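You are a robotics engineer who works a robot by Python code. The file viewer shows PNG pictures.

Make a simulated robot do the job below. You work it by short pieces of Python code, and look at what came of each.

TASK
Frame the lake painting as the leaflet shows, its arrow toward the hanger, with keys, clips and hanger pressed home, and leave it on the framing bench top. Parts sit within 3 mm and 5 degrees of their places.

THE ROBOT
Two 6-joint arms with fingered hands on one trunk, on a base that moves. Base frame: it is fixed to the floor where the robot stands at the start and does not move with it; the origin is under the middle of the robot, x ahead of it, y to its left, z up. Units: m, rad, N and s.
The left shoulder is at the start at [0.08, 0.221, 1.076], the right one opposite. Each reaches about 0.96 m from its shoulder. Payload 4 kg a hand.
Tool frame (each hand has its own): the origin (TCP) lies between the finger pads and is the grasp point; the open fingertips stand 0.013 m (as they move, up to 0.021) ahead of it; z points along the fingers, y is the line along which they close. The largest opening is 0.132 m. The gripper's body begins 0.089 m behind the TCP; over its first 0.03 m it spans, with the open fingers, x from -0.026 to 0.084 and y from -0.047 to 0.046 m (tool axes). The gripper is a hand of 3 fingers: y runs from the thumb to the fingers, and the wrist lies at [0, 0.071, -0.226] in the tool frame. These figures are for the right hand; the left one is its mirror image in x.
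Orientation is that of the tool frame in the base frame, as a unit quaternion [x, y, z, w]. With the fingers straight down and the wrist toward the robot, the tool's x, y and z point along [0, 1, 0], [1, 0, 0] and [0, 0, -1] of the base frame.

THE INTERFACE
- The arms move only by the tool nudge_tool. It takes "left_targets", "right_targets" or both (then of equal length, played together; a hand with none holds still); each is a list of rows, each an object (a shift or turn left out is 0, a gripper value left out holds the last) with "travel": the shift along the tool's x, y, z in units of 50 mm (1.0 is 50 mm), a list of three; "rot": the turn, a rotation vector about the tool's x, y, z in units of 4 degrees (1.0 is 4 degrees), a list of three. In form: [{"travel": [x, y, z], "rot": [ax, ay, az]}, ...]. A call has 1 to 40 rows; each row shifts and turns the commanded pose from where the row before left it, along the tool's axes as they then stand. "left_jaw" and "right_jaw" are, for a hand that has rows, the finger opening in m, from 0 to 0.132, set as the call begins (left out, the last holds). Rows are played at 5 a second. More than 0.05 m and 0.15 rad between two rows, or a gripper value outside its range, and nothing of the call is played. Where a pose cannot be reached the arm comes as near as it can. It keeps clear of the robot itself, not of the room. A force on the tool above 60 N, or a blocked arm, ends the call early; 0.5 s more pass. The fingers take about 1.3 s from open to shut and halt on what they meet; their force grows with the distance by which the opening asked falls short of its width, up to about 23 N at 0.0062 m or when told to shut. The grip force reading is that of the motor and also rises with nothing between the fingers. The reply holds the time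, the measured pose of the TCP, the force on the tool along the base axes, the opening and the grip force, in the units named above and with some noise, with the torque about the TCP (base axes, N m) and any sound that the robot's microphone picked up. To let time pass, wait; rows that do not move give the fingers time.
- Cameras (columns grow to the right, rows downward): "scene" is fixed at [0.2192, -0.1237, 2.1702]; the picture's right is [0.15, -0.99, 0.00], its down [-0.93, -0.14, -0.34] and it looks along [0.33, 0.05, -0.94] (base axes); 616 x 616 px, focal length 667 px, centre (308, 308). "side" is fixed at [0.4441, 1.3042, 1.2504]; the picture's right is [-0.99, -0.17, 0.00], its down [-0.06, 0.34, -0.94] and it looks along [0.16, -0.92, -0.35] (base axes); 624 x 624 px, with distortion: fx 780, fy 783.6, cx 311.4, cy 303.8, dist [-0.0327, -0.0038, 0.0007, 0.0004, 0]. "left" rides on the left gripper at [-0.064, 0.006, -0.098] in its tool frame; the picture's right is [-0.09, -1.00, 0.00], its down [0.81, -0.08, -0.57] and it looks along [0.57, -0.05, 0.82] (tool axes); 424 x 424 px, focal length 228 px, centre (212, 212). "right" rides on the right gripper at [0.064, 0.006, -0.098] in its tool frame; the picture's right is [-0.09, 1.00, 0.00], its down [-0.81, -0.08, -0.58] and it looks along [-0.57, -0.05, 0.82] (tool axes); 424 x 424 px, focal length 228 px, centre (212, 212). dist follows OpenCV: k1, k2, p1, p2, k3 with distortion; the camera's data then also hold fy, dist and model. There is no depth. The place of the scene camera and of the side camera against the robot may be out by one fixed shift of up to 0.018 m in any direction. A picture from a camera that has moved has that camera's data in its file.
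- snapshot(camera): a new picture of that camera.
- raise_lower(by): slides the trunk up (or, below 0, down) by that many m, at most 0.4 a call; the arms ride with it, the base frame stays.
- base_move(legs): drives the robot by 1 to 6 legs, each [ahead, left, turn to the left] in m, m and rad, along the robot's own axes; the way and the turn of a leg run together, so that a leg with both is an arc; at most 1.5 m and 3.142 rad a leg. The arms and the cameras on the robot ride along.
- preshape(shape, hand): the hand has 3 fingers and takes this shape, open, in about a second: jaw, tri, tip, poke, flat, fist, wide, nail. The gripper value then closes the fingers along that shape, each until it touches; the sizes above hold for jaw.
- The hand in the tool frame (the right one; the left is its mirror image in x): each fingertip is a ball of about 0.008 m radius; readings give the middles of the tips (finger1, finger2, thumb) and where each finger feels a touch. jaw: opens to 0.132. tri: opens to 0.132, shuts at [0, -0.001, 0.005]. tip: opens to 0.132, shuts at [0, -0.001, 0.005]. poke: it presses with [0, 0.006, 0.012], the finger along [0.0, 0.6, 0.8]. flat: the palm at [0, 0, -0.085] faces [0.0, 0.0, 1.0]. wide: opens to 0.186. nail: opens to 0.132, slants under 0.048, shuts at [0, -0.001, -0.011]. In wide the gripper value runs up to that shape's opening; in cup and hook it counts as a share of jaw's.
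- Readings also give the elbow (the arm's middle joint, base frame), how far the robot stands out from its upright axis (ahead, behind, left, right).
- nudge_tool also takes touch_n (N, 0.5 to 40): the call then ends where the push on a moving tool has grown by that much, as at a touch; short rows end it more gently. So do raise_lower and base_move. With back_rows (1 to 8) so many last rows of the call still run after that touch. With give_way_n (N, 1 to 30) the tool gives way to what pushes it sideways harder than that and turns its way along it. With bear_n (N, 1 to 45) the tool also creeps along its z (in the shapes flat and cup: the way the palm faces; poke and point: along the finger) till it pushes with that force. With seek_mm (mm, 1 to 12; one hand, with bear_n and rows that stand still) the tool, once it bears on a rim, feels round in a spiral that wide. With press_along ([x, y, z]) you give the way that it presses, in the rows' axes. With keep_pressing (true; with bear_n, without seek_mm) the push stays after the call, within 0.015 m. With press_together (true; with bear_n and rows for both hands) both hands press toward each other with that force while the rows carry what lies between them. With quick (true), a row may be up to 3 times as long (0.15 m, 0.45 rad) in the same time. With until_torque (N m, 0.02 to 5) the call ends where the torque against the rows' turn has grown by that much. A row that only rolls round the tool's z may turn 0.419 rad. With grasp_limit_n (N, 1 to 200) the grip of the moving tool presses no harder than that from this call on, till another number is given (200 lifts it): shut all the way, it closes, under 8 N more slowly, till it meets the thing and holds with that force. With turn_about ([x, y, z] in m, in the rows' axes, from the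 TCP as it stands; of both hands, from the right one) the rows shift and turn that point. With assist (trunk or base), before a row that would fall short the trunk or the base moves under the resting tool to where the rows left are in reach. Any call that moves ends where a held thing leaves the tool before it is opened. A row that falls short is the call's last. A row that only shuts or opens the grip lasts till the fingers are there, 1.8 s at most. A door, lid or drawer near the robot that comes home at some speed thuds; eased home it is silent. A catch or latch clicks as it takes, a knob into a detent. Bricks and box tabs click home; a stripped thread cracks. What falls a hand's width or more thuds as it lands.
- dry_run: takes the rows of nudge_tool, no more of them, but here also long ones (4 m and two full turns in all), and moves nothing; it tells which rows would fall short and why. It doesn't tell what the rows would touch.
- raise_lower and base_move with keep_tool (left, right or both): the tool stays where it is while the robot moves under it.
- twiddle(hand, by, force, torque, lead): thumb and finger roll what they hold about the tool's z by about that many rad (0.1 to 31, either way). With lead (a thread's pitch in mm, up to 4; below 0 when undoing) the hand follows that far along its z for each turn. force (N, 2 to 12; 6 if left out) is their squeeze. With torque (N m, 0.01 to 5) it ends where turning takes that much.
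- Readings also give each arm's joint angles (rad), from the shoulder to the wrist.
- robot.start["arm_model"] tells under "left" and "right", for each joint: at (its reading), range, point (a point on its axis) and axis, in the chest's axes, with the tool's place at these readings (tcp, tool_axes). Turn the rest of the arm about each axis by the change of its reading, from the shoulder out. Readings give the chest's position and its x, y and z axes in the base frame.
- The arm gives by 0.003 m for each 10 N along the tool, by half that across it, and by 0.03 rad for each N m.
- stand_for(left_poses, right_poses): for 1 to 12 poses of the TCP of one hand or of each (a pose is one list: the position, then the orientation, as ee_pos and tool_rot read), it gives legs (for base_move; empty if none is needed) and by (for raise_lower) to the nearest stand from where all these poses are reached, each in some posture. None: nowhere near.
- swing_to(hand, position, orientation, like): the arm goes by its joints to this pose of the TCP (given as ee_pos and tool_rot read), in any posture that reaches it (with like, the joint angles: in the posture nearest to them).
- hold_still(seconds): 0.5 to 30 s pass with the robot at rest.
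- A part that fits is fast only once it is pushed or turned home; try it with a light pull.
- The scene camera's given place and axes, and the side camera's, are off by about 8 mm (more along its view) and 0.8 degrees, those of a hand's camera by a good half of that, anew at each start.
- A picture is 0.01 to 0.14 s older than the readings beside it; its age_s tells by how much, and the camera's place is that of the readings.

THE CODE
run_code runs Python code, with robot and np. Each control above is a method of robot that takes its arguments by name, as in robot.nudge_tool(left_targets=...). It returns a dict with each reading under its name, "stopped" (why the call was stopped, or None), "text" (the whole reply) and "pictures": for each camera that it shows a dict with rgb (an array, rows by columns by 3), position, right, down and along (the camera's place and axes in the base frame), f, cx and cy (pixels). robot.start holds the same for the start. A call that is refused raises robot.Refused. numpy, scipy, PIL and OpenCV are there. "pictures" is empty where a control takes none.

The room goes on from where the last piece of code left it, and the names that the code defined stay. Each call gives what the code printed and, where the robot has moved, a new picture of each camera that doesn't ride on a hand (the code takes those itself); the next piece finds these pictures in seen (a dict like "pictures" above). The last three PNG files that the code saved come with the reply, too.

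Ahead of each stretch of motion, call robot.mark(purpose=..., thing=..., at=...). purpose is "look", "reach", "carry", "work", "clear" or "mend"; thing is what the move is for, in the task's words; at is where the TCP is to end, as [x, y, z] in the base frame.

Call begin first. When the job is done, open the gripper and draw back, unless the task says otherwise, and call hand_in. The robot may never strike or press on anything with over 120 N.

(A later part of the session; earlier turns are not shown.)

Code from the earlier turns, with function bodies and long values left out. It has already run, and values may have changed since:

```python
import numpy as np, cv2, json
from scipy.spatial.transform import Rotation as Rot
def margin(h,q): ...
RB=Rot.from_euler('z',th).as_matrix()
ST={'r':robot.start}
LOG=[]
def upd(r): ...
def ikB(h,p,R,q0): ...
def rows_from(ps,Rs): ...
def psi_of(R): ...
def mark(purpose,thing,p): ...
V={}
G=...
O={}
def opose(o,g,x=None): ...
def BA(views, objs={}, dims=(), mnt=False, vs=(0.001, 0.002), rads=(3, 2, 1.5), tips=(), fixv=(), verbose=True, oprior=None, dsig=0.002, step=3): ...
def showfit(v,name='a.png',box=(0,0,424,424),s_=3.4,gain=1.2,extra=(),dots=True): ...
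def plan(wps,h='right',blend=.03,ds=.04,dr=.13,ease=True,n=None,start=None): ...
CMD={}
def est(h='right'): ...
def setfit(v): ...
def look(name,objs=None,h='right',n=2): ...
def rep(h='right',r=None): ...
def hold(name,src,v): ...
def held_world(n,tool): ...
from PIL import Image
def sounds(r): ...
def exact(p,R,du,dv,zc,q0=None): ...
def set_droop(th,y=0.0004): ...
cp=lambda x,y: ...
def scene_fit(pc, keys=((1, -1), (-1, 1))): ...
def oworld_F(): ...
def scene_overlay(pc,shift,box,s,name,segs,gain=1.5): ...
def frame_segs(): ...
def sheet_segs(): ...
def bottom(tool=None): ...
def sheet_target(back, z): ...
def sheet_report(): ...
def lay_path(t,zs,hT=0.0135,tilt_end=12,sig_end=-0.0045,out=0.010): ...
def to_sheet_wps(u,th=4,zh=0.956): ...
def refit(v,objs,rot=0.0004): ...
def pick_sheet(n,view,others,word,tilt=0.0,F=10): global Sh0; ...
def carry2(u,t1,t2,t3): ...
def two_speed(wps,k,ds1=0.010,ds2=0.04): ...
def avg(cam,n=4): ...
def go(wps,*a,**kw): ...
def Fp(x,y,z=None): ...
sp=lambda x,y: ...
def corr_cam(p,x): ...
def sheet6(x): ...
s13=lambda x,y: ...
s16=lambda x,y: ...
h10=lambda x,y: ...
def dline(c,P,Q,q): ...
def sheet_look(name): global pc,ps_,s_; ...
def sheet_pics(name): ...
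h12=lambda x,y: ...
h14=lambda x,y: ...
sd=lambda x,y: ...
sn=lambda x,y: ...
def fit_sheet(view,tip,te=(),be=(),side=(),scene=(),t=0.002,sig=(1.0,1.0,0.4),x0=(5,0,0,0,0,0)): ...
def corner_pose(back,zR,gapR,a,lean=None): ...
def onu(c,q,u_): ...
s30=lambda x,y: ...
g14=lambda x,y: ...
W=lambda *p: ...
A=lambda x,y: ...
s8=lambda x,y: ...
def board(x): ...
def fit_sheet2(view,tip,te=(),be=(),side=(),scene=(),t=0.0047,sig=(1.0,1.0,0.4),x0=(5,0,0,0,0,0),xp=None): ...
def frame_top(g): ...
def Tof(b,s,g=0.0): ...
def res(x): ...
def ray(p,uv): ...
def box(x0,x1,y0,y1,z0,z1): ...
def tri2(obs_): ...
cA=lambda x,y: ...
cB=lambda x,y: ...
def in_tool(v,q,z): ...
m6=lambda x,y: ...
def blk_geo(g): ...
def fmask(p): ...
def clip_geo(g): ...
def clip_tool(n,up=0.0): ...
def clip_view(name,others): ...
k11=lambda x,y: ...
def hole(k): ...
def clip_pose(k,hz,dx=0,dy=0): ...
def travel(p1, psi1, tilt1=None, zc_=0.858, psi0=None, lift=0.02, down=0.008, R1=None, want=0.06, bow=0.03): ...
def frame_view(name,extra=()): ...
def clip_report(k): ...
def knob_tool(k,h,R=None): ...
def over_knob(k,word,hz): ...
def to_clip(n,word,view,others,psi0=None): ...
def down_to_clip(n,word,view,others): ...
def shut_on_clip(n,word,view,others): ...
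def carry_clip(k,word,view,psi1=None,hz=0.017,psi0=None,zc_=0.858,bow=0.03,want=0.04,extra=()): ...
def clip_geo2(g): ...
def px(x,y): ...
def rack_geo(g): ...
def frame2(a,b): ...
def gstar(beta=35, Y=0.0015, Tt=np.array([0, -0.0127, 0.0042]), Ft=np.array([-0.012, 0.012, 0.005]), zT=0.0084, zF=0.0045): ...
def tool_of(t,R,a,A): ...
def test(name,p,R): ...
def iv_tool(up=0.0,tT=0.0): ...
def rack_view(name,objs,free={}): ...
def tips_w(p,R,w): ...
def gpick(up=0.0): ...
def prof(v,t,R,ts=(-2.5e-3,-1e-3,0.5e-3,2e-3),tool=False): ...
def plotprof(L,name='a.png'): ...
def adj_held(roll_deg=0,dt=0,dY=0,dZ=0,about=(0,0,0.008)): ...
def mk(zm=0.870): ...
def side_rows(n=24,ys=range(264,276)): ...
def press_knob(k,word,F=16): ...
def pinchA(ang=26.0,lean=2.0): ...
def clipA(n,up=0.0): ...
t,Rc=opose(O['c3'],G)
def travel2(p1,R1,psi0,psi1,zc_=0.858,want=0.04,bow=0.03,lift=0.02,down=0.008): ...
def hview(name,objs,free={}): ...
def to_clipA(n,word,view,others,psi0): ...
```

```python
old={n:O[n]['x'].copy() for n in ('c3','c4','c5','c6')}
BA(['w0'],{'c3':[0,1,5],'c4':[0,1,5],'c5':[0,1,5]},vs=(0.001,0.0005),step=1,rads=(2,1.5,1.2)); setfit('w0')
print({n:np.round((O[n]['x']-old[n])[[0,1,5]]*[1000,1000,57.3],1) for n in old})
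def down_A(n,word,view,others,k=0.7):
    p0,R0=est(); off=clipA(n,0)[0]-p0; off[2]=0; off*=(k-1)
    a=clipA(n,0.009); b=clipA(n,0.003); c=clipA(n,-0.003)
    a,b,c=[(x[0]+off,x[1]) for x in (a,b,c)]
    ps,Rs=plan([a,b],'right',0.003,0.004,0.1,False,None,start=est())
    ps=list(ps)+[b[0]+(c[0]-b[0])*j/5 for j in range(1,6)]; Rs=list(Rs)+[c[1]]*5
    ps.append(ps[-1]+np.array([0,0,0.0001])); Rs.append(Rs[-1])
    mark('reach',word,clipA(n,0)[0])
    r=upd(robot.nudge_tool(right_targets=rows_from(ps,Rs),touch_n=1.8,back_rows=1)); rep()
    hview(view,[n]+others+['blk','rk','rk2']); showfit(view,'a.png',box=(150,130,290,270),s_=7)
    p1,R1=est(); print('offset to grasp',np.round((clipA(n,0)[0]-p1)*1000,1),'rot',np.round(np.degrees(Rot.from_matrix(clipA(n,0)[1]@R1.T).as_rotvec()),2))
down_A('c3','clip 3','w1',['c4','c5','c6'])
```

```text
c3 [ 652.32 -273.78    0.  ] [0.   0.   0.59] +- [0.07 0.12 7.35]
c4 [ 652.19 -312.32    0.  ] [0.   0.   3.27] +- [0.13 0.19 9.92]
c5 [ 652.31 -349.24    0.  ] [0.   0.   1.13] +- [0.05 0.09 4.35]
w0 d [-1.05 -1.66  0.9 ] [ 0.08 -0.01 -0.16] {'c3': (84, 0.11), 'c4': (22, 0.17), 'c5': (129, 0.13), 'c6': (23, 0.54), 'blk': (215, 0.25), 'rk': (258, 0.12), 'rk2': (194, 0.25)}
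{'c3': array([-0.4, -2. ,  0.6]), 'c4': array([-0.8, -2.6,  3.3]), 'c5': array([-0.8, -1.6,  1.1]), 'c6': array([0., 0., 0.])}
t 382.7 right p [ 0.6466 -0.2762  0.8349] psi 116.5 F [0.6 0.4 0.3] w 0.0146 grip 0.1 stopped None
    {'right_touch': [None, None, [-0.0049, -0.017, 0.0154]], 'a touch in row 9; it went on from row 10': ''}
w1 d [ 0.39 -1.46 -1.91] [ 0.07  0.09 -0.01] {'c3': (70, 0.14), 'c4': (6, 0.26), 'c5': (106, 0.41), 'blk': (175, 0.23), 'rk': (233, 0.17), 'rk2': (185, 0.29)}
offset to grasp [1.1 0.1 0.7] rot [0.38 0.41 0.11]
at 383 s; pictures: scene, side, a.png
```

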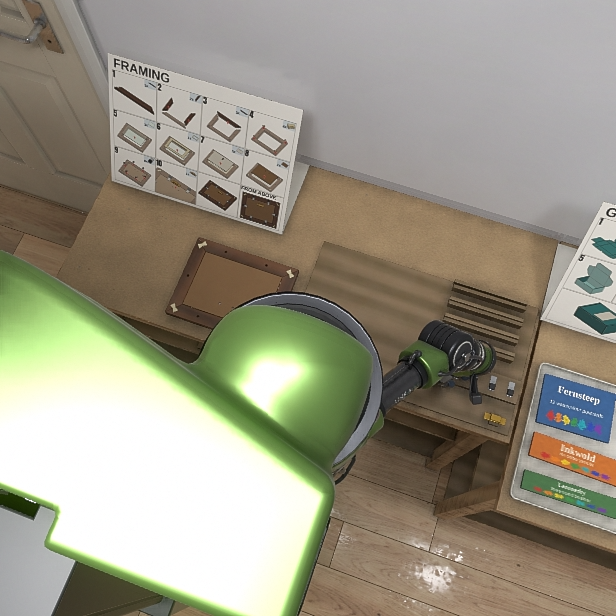

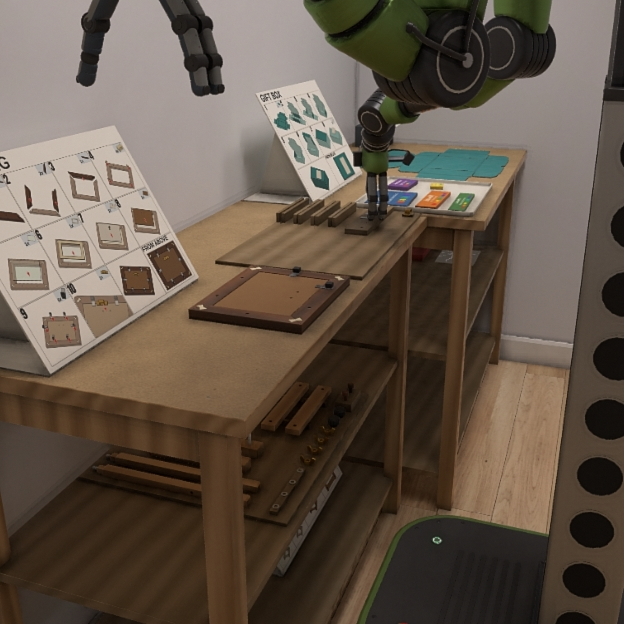

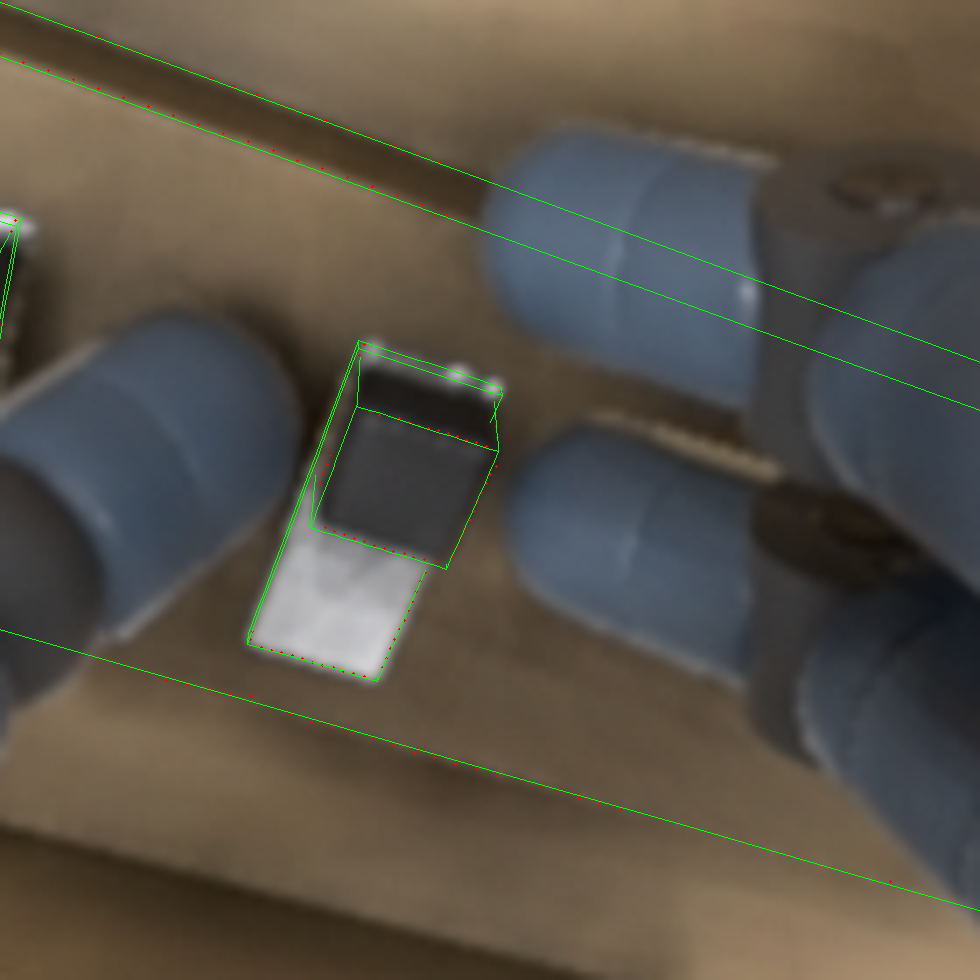

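```python
def shut_A(n,word,view,others):
    p0,R0=est(); pt,Rt=clipA(n,0); d=(pt-p0)*0.7; d[2]=0
    if np.linalg.norm(d[:2])<0.0005: d[:]=0
    rows=[{'travel':list(R0.T@d/0.05),'rot':[0,0,0]}]+[{'travel':[0,0,0],'rot':[0,0,0]}]*4
    mark('reach',word,p0+d)
    r=upd(robot.nudge_tool(right_targets=rows,right_jaw=0.003,grasp_limit_n=5)); CMD[('right',len(LOG))]=(p0+d,R0); rep(); print(r['right_fingertips'])
    hview(view,[n]+others+['blk','rk','rk2'])
    x0=O[n]['x'].copy()
    BA([view],{n:[0,1,3,4,5]},vs=(0.001,0.0005),step=1,rads=(2,1.5,1.2),oprior={n:[.0005,.0005,.001,.03,.03,.1]}); setfit(view)
    print('clip moved',np.round((O[n]['x']-x0)*[1000,1000,1000,57.3,57.3,57.3],2))
    showfit(view,'a.png',box=(170,160,260,250),s_=11,gain=1.5)
    hold('Ch',n,view); t,Rc=opose(O['Ch'],G); print('in hand',np.round(t*1000,2))
    print('tips',np.round((np.array(r['right_fingertips'])-t)@Rc*1000,1).tolist(),'touch',[None if x is None else np.round((np.array(x)-t)@Rc*1000,1).tolist() for x in r.get('right_touch') or []])
shut_A('c3','clip 3','w2',['c4','c5','c6'])
```

```text
t 384.0 right p [ 0.6475 -0.275   0.8355] psi 116.5 F [-0.7 -0.1  0.8] w 0.0074 grip 5.0 stopped None
    {'right_touch': [None, [-0.009, 0.0074, 0.0056], [-0.0037, -0.0054, 0.0038]]}
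[[0.0112, 0.0064, 0.0042], [-0.0112, 0.012, 0.0052], [0.0004, -0.0109, 0.0035]]
w2 d [ 0.21 -0.87 -0.61] [0.06 0.06 0.01] {'c3': (37, 0.64), 'c4': (11, 0.43), 'c5': (107, 0.46), 'blk': (182, 0.23), 'rk': (248, 0.17), 'rk2': (188, 0.29)}
c3 [ 652.8  -273.85    0.  ] [-0.42  0.27 -2.53] +- [ 0.07  0.27 24.66  5.27 15.66]
w2 d [ 0.23 -0.92 -0.55] [0.08 0.08 0.02] {'c3': (62, 0.07), 'c4': (13, 0.31), 'c5': (152, 0.39), 'blk': (183, 0.24), 'rk': (309, 0.16), 'rk2': (266, 0.24)}
clip moved [ 0.48 -0.07  0.   -0.42  0.27 -3.12]
in hand [-6.74 -0.04 11.89]
tips [[-18.6, -3.1, 8.2], [-1.8, 12.7, 6.7], [-0.8, -13.0, 8.4]] touch [None, [-1.5, 7.6, 6.3], [0.1, -6.2, 8.1]]
at 384 s; pictures: scene, side, a.png
```

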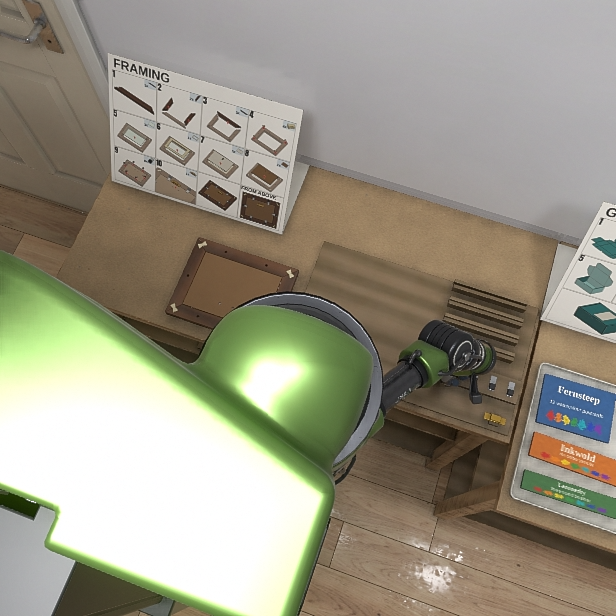

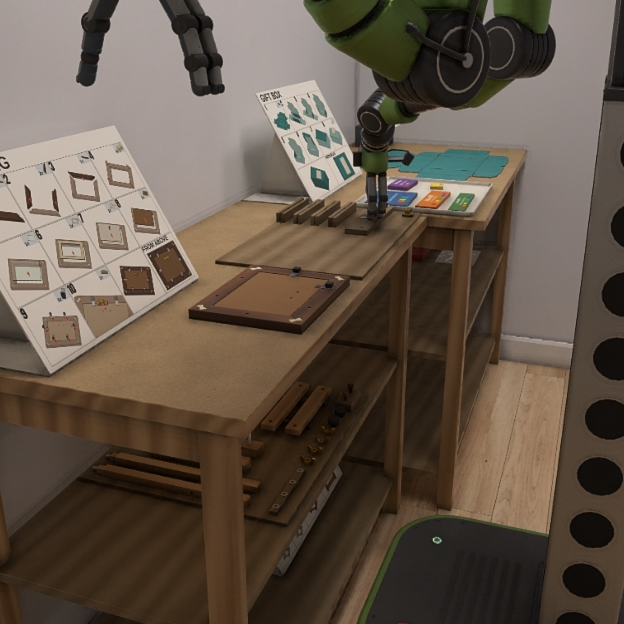

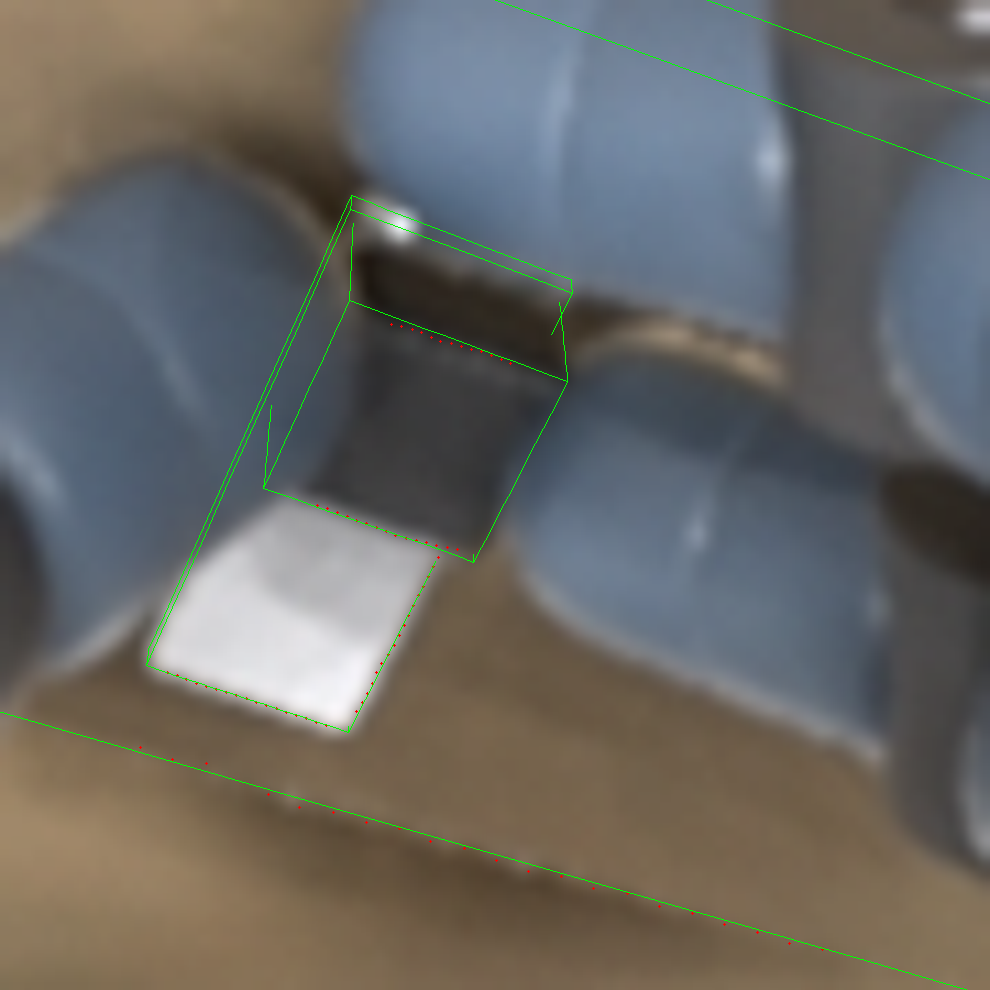

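```python
def held_fit(view,free=(0,1,2,3,4,5),pri=[.0005,.0005,.0003,.03,.03,.05]):
    objs=V[view]['objs']; V[view]['objs']=['Ch']; x0=O['Ch']['x'].copy()
    BA([view],{'Ch':list(free)},vs=None,step=1,rads=(2,1.5,1.2),oprior={'Ch':pri},verbose=False)
    V[view]['objs']=objs; print('in-hand change',np.round((O['Ch']['x']-x0)*[1000,1000,1000,57.3,57.3,57.3],2))
    t,R=opose(O['Ch'],G); O['Ch']['x']=np.r_[t,0,0,0]; O['Ch']['R0']=R
def tips_rep():
    r=ST['r']; t,Rc=opose(O['Ch'],G)
    print('tips',np.round((np.array(r['right_fingertips'])-t)@Rc*1000,1).tolist(),'touch',[None if x is None else np.round((np.array(x)-t)@Rc*1000,1).tolist() for x in r.get('right_touch') or []])
p0,R0=est(); mark('carry','clip 3 to its hole in the near rail',clip_pose('NL',0.004)[0])
ps=[p0+[0,0,s] for s in (0,0.0015,0.004,0.007,0.0105,0.015,0.019,0.021)]
r=upd(robot.nudge_tool(right_targets=rows_from(ps,[R0]*len(ps)))); CMD[('right',len(LOG))]=(ps[-1],R0); rep()
hview('w3',['c4','c5','c6','blk','rk','rk2']); V['w3']['objs'].append('Ch')
showfit('w3','a.png',box=(170,160,260,250),s_=11,gain=1.5,dots=False); tips_rep()
```

```text
t 385.8 right p [ 0.6478 -0.2757  0.8563] psi 116.5 F [-0.4  1.  -0.3] w 0.0074 grip 5.1 stopped None
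    {'right_touch': [None, [-0.0079, 0.006, 0.0051], [-0.0041, -0.0039, 0.0043]]}
w3 d [ 0.06 -0.75 -0.3 ] [ 0.06  0.03 -0.04] {'c4': (56, 0.26), 'c5': (90, 0.2), 'c6': (36, 1.28), 'blk': (222, 0.22), 'rk': (184, 0.18), 'rk2': (172, 0.24)}
tips [[-18.6, -3.1, 8.2], [-1.8, 12.7, 6.7], [-0.8, -13.0, 8.4]] touch [None, [-1.7, 5.8, 6.8], [-0.2, -4.7, 7.6]]
at 386 s; pictures: scene, side, a.png
```

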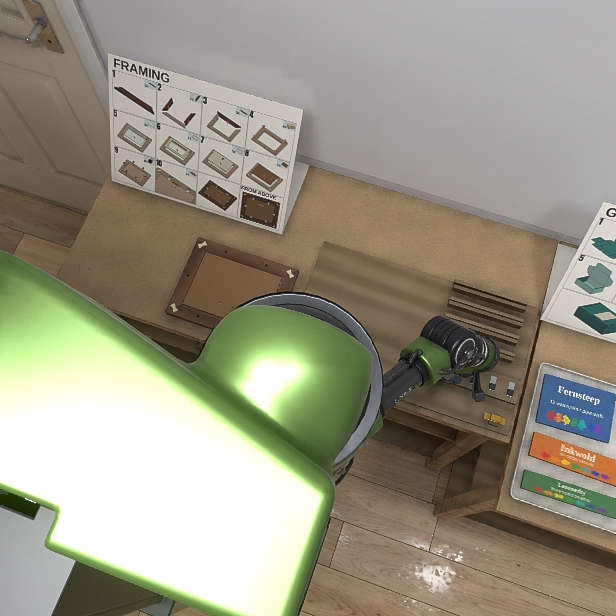

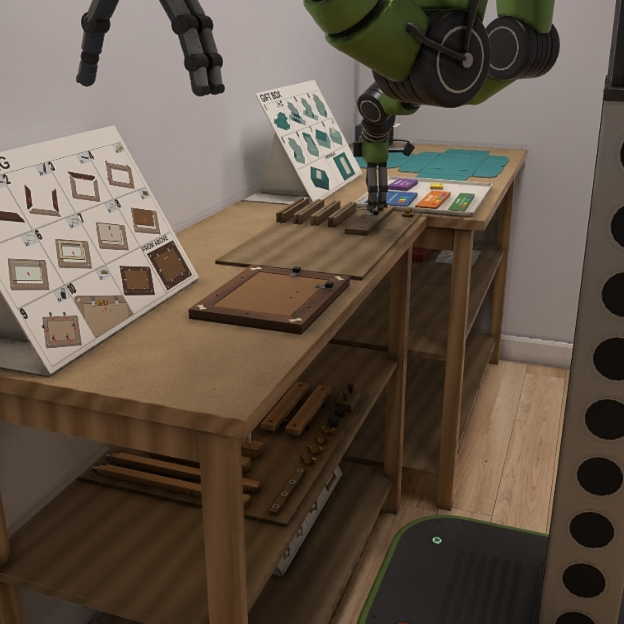

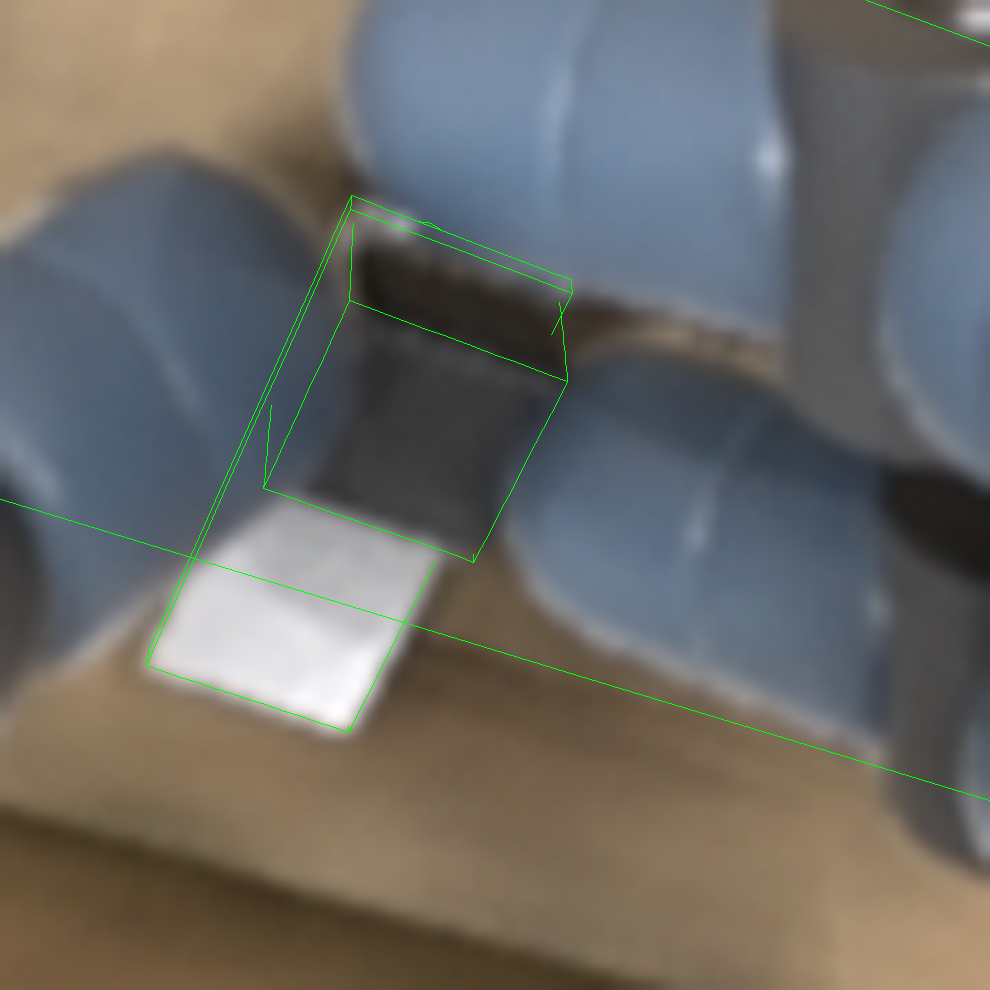

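```python
def over_hole(k,word,view,psi0,psi1,hz=0.0165,extra=(),bow=0.02):
    p,R=clip_pose(k,hz)
    w=travel2(p,R,psi0,psi1,bow=bow,zc_=0.857)
    mark('carry',word+' to its hole in the rail',clip_pose(k,0.004)[0])
    r=go(w,blend=0.01,ds=0.04,dr=0.14,still=2)
    frame_view(view,['Ch']+list(extra)); clip_report(k); tips_rep()
    showfit(view,'a.png',box=(110,110,320,320),s_=4.8); showfit(view,'b.png',box=(170,150,260,240),s_=11,gain=1.8,dots=False)
over_hole('NL','clip 3','w4',116,118,extra=['k1','k2'],bow=0.0)
```

```text
extra lean 0 margins [0.91 0.86 0.65 0.48 0.37 0.32]
check right rows 16 min margins [0.82 0.88 0.95 2.15 0.32 0.68] ik err 0.0000 max dq 0.15 end q [-1.05  0.26  0.98 -0.56 -1.64 -0.96]
t 389.8 right p [0.5869 0.2799 0.8446] psi 118.9 F [-0.2 -0.1 -0.5] w 0.0081 grip 4.9 stopped None
    {'right_touch': [None, [-0.0096, 0.0057, 0.0042], [-0.0043, -0.0052, 0.0038]]}
   cam [0.5858 0.2791 0.8434] err mm [-3.5  1.2 -0.6] deg [-0.1   0.01  0.11]
w4 d [-1.59  1.4   1.08] [-0.04  0.03  0.05] {'F': (426, 0.15)}
clip origin rel hole mm [-2.95  2.01 17.46] pin tip [-2.95  2.    6.46] rot [-0.1  0.   0.1]
tips [[-18.6, -3.1, 8.2], [-0.2, 12.1, 7.6], [0.1, -13.1, 9.6]] touch [None, [-0.1, 6.4, 7.7], [0.6, -5.7, 8.1]]
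at 390 s; pictures: scene, side, a.png, b.png
```

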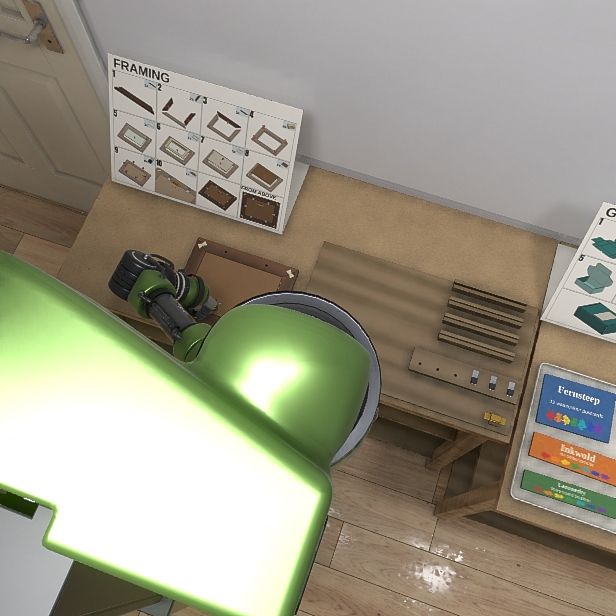

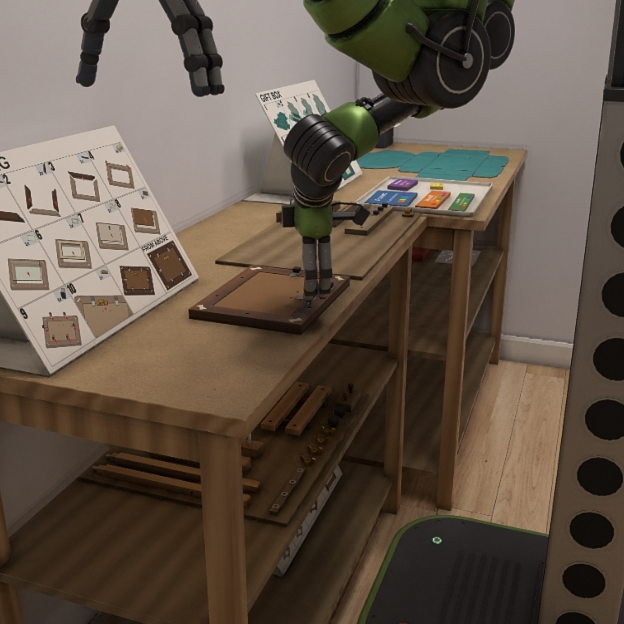

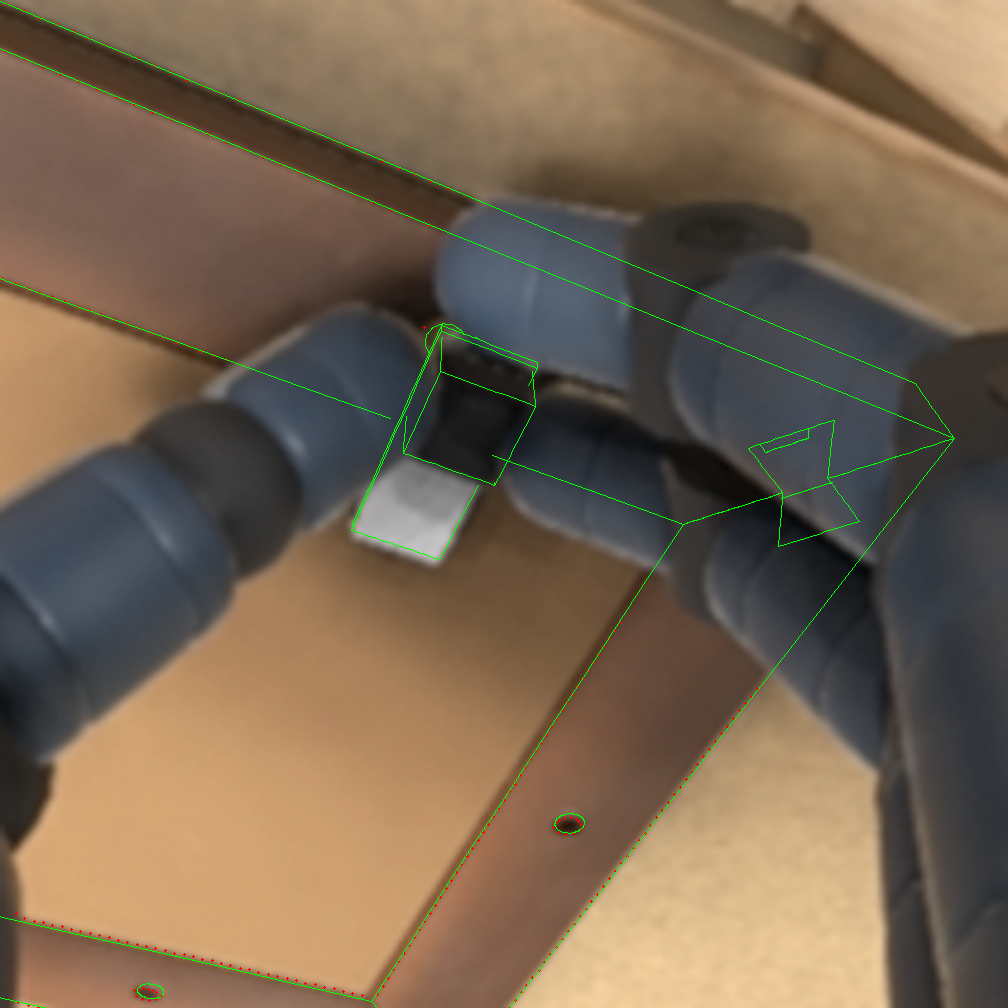

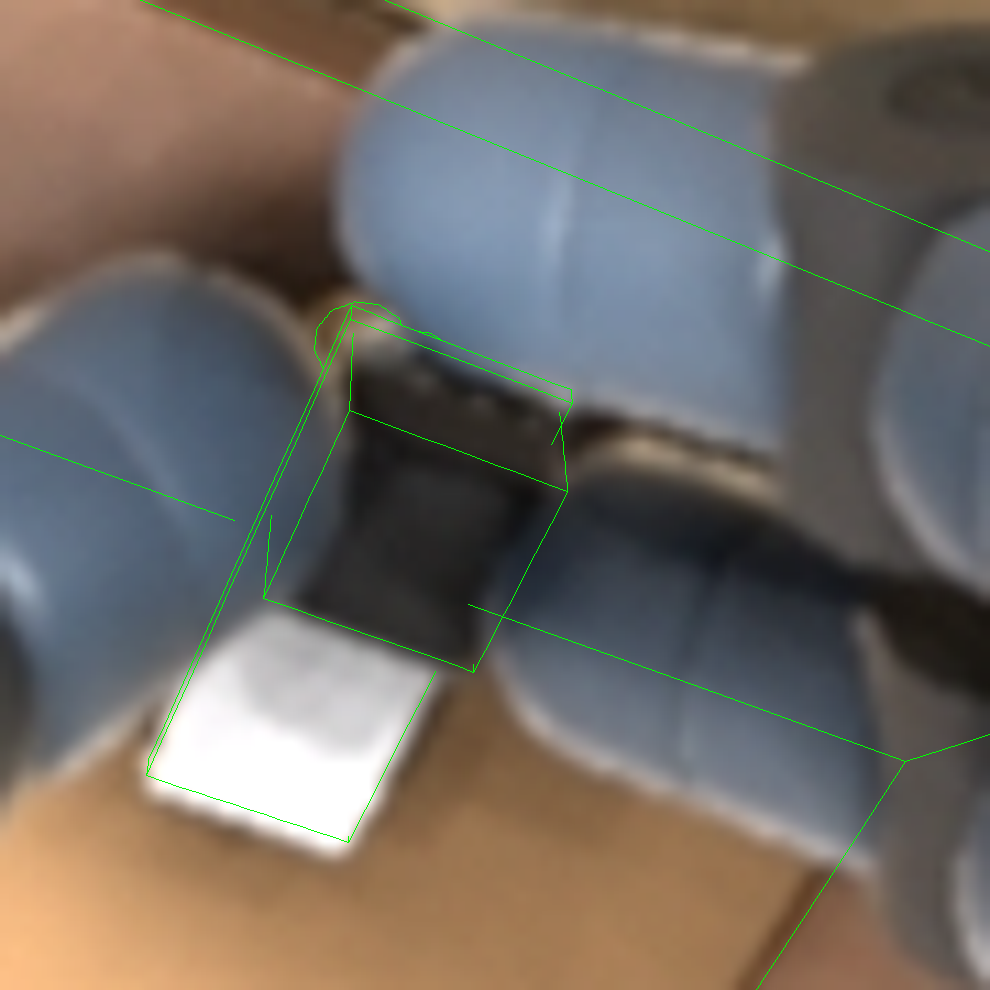

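```python
held_fit('w4',pri=[.0007,.0007,.0003,.015,.015,.05]); clip_report('NL')
def near_hole(k,view,hz=0.0133,kk=0.85,extra=()):
    p0,R0=est(); p,R=clip_pose(k,hz); d=p-p0; d[:2]*=kk
    r=go([(p0+d,R)],ds=0.003,still=2)
    frame_view(view,['Ch']+list(extra)); held_fit(view,pri=[.0003,.0003,.0002,.008,.008,.03]); clip_report(k); tips_rep()
    showfit(view,'a.png',box=(170,150,260,240),s_=11,gain=1.8,dots=False)
    S=avg('side',16); im=np.asarray(S['rgb']).astype(float); return im
im=near_hole('NL','w5',extra=['k1','k2'])
Image.fromarray(np.clip(im*2.0,0,255).astype(np.uint8)).crop((290,280,330,320)).resize((960,960),Image.BICUBIC).save('c.png')
```

```text
in-hand change [-0.54 -0.26 -0.1   0.05 -0.37 -0.16]
clip origin rel hole mm [-2.34  2.05 17.54] pin tip [-2.28  2.06  6.55] rot [ 0.1 -0.3  0.2]
check right rows 4 min margins [0.81 1.4  0.94 2.3  0.36 2.04] ik err 0.0000 max dq 0.01 end q [-1.05  0.26  0.97 -0.56 -1.63 -0.96]
t 391.0 right p [0.588  0.2774 0.8408] psi 119.0 F [ 0.3 -0.3 -0.2] w 0.008 grip 5.0 stopped None
    {'right_touch': [None, [-0.0099, 0.0067, 0.0053], [-0.0045, -0.0056, 0.0041]]}
   cam [0.5872 0.2775 0.8411] err mm [-1.2 -0.7  0.3] deg [-0.25  0.06  0.31]
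w5 d [ 0.05  1.08 -0.56] [-0.07  0.04  0.04] {'F': (418, 0.28)}
in-hand change [ 0.11  0.13  0.05 -0.1   0.12  0.02]
clip origin rel hole mm [-0.91  1.12 12.75] pin tip [-0.95  1.09  1.75] rot [-0.1  0.2  0.1]
tips [[-19.0, -3.1, 8.2], [-0.9, 12.5, 7.4], [-0.3, -13.1, 9.6]] touch [None, [-0.7, 7.3, 6.6], [0.5, -6.0, 7.7]]
at 391 s; pictures: scene, side, a.png, c.png
```

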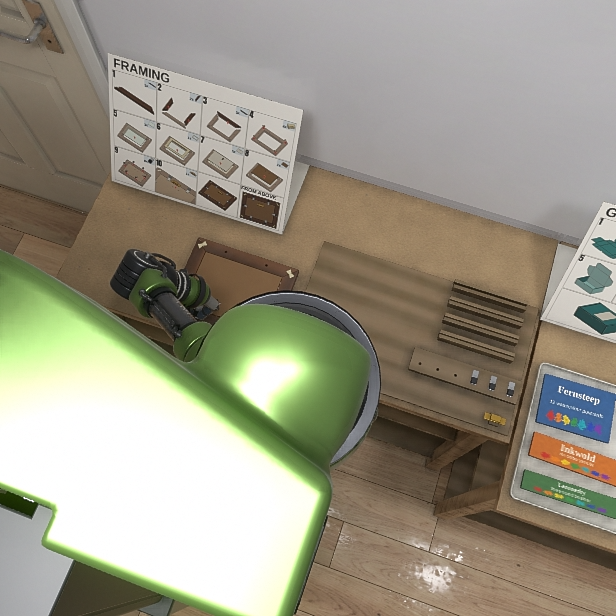

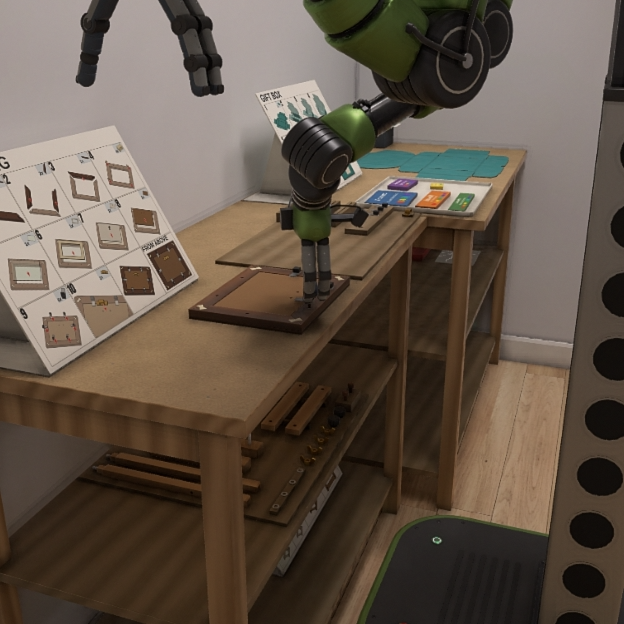

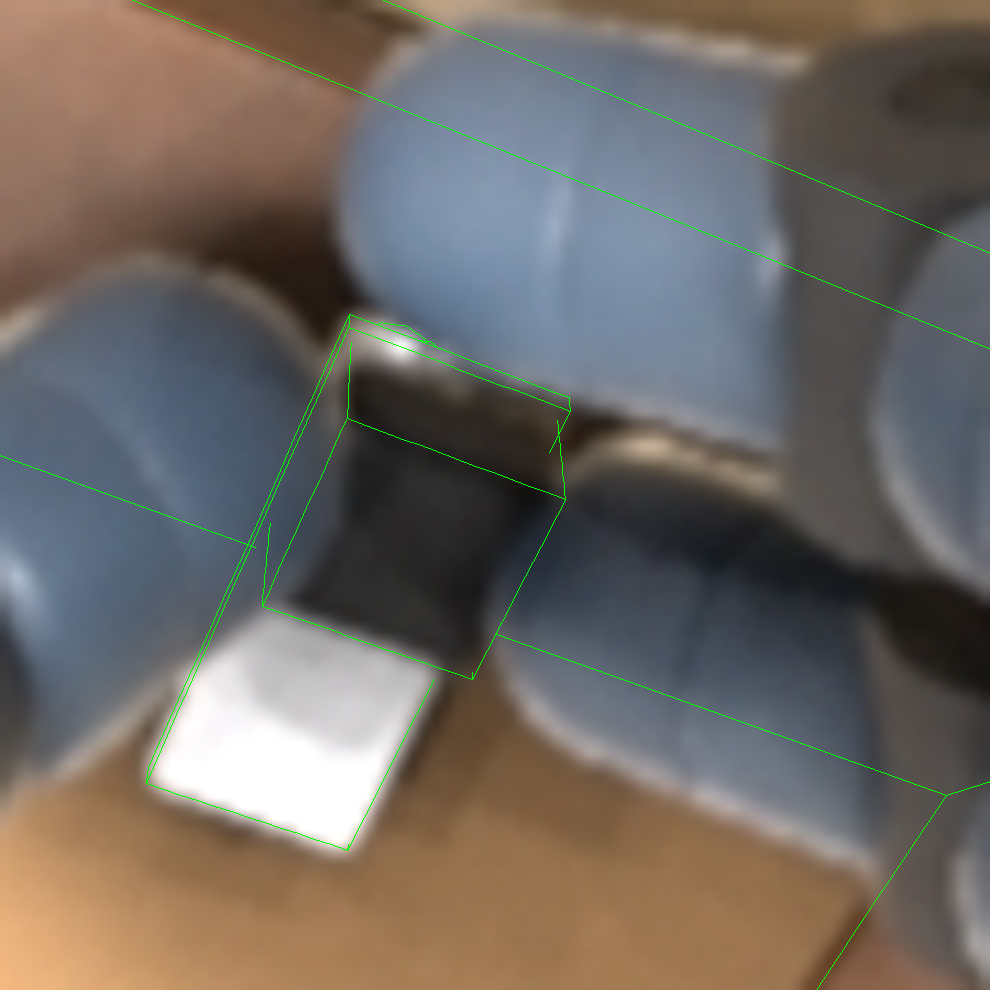

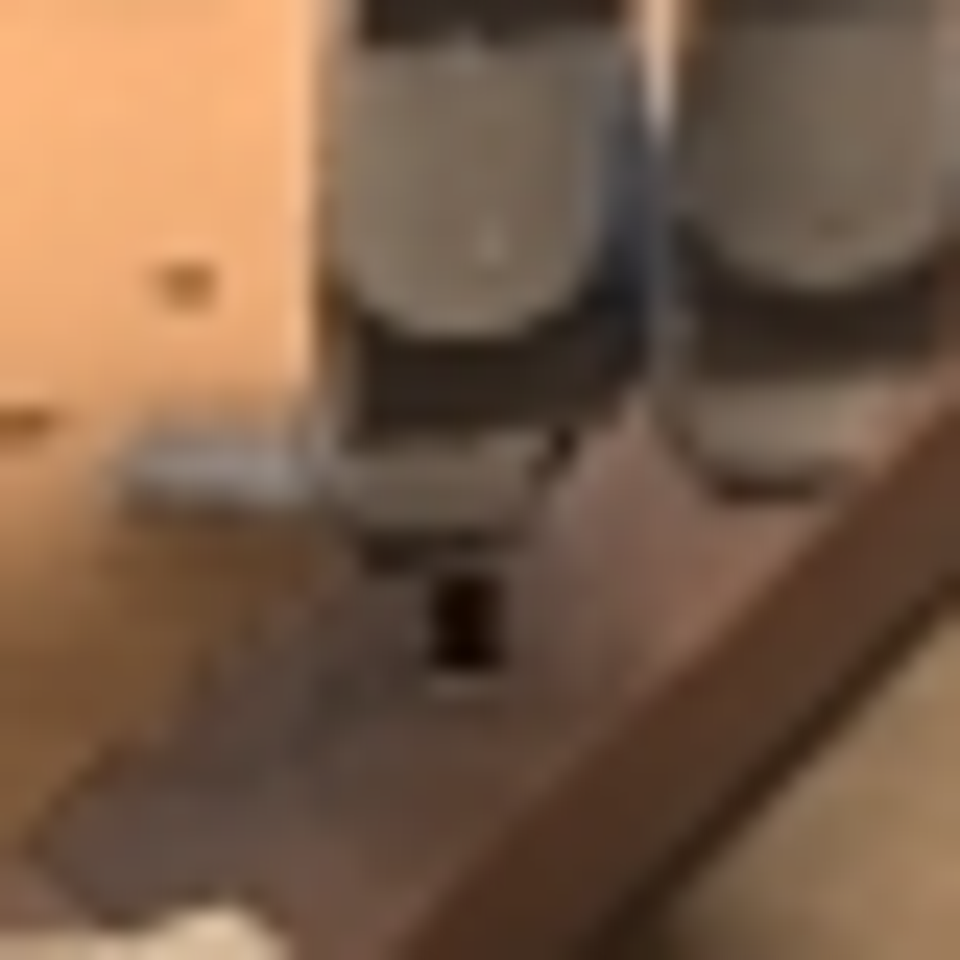

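```python
print('col',np.arange(304,316))
for y in range(301,311): print(y,np.round(im[y,304:316].mean(1)).astype(int))
print('side right in bench axes',RB.T@np.array([-0.99,-0.17,0]))
showfit('w5','a.png',s_=2.4)
V['w4']['objs']=['F']; showfit('w4','b.png',box=(185,165,225,205),s_=24,gain=3,dots=False)
```

```text
col [304 305 306 307 308 309 310 311 312 313 314 315]
301 [33 38 39 39 39 40 38 36 41 50 49 48]
302 [29 21 20 20 22 18 25 30 40 46 48 47]
303 [35 19 17 22 25 27 32 39 41 43 46 45]
304 [34 32 33 30 14  8 18 36 39 41 42 45]
305 [33 33 33 29  8  5 17 36 38 40 44 44]
306 [33 32 31 32 12  5 17 34 36 40 42 41]
307 [32 30 28 25 10  5 13 31 34 38 40 38]
308 [29 31 28 30 37 35 33 34 34 36 38 36]
309 [30 31 31 31 30 29 29 33 32 34 35 36]
310 [33 35 35 34 33 34 32 34 34 35 37 34]
side right in bench axes [-0.9436 -0.3443  0.    ]
at 391 s; pictures: a.png, b.png
```

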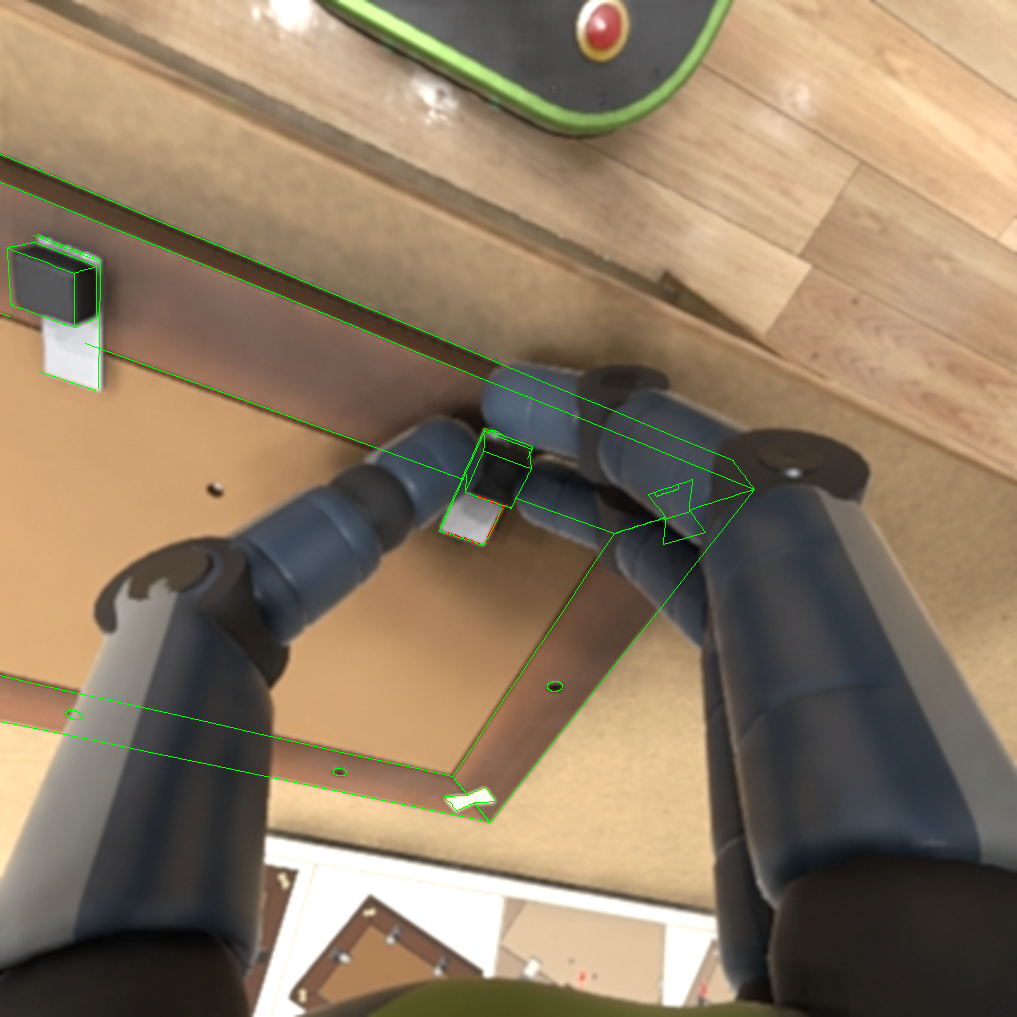

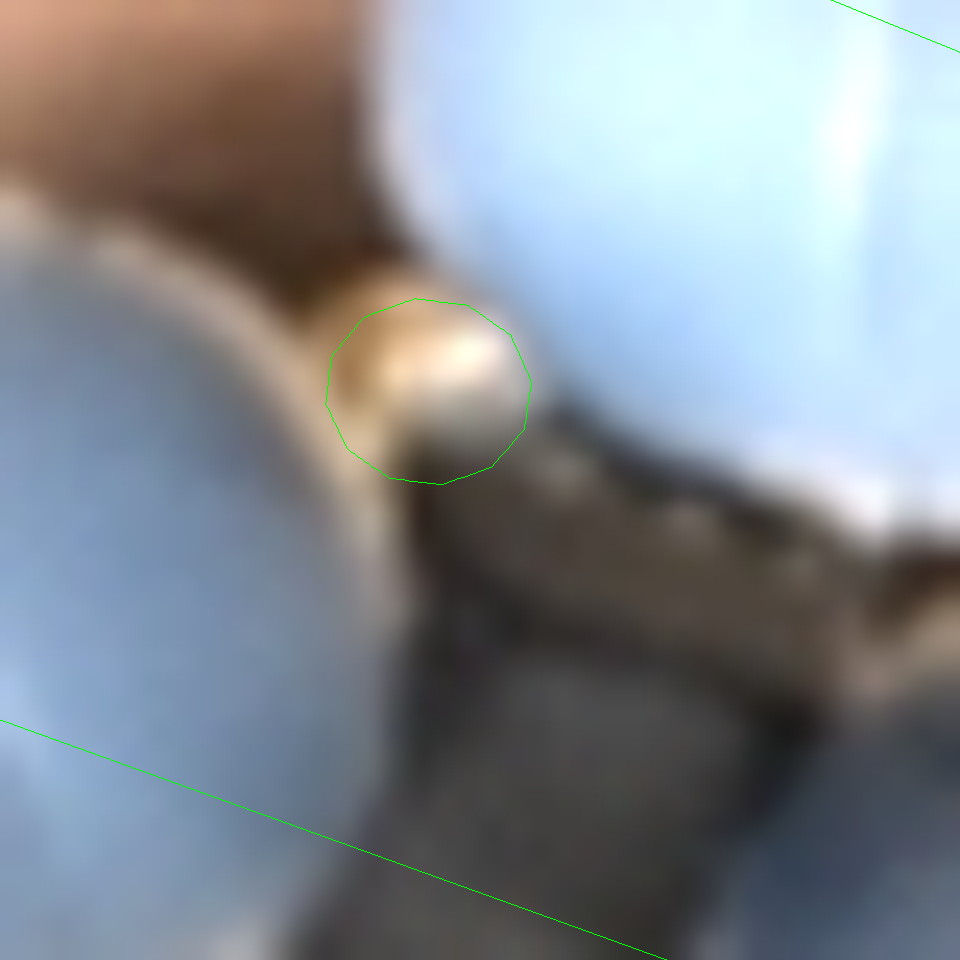

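```python
def insert(k,view,dxy,extra=(),hz=0.0035):
    p0,R0=est(); t,_=held_world('Ch',(p0,R0)); h=(t-hole(k)[0])[2]; d=np.array([dxy[0],dxy[1],0])/1000
    ps=[p0,p0+d,p0+d+[0,0,-0.0003]]; z=0.0003
    while z<h-hz-1e-6: z=min(z+(0.0009 if z<0.004 else 0.0015),h-hz); ps.append(p0+d-[0,0,z])
    r=upd(robot.nudge_tool(right_targets=rows_from(ps,[R0]*len(ps))+[{'travel':[0,0,0],'rot':[0,0,0]}],touch_n=2.2))
    if not r['stopped']: CMD[('right',len(LOG))]=(ps[-1],R0)
    rep(); print(sounds(r))
    frame_view(view,['Ch']+list(extra)); clip_report(k); tips_rep()
    showfit(view,'a.png',box=(170,150,260,240),s_=11,gain=1.8,dots=False)
insert('NL','w6',(0.7,-1.15),extra=['k1','k2'])
```

```text
t 393.6 right p [0.5901 0.2778 0.8302] psi 119.0 F [ 0.6 -0.9  0. ] w 0.0081 grip 5.6 stopped None
    {'right_touch': [None, [-0.0089, 0.0059, 0.0048], [-0.0036, -0.0055, 0.0038]]}
[]
w6 d [-0.2   0.34 -0.23] [-0.05  0.03  0.02] {'F': (408, 0.22)}
clip origin rel hole mm [-0.43  0.33  3.13] pin tip [-0.49  0.29 -7.87] rot [-0.2  0.3  0.2]
tips [[-19.0, -3.1, 8.2], [-0.9, 12.5, 7.4], [-0.3, -13.1, 9.6]] touch [None, [-1.2, 6.2, 7.1], [-0.3, -6.4, 8.1]]
at 394 s; pictures: scene, side, a.png
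```

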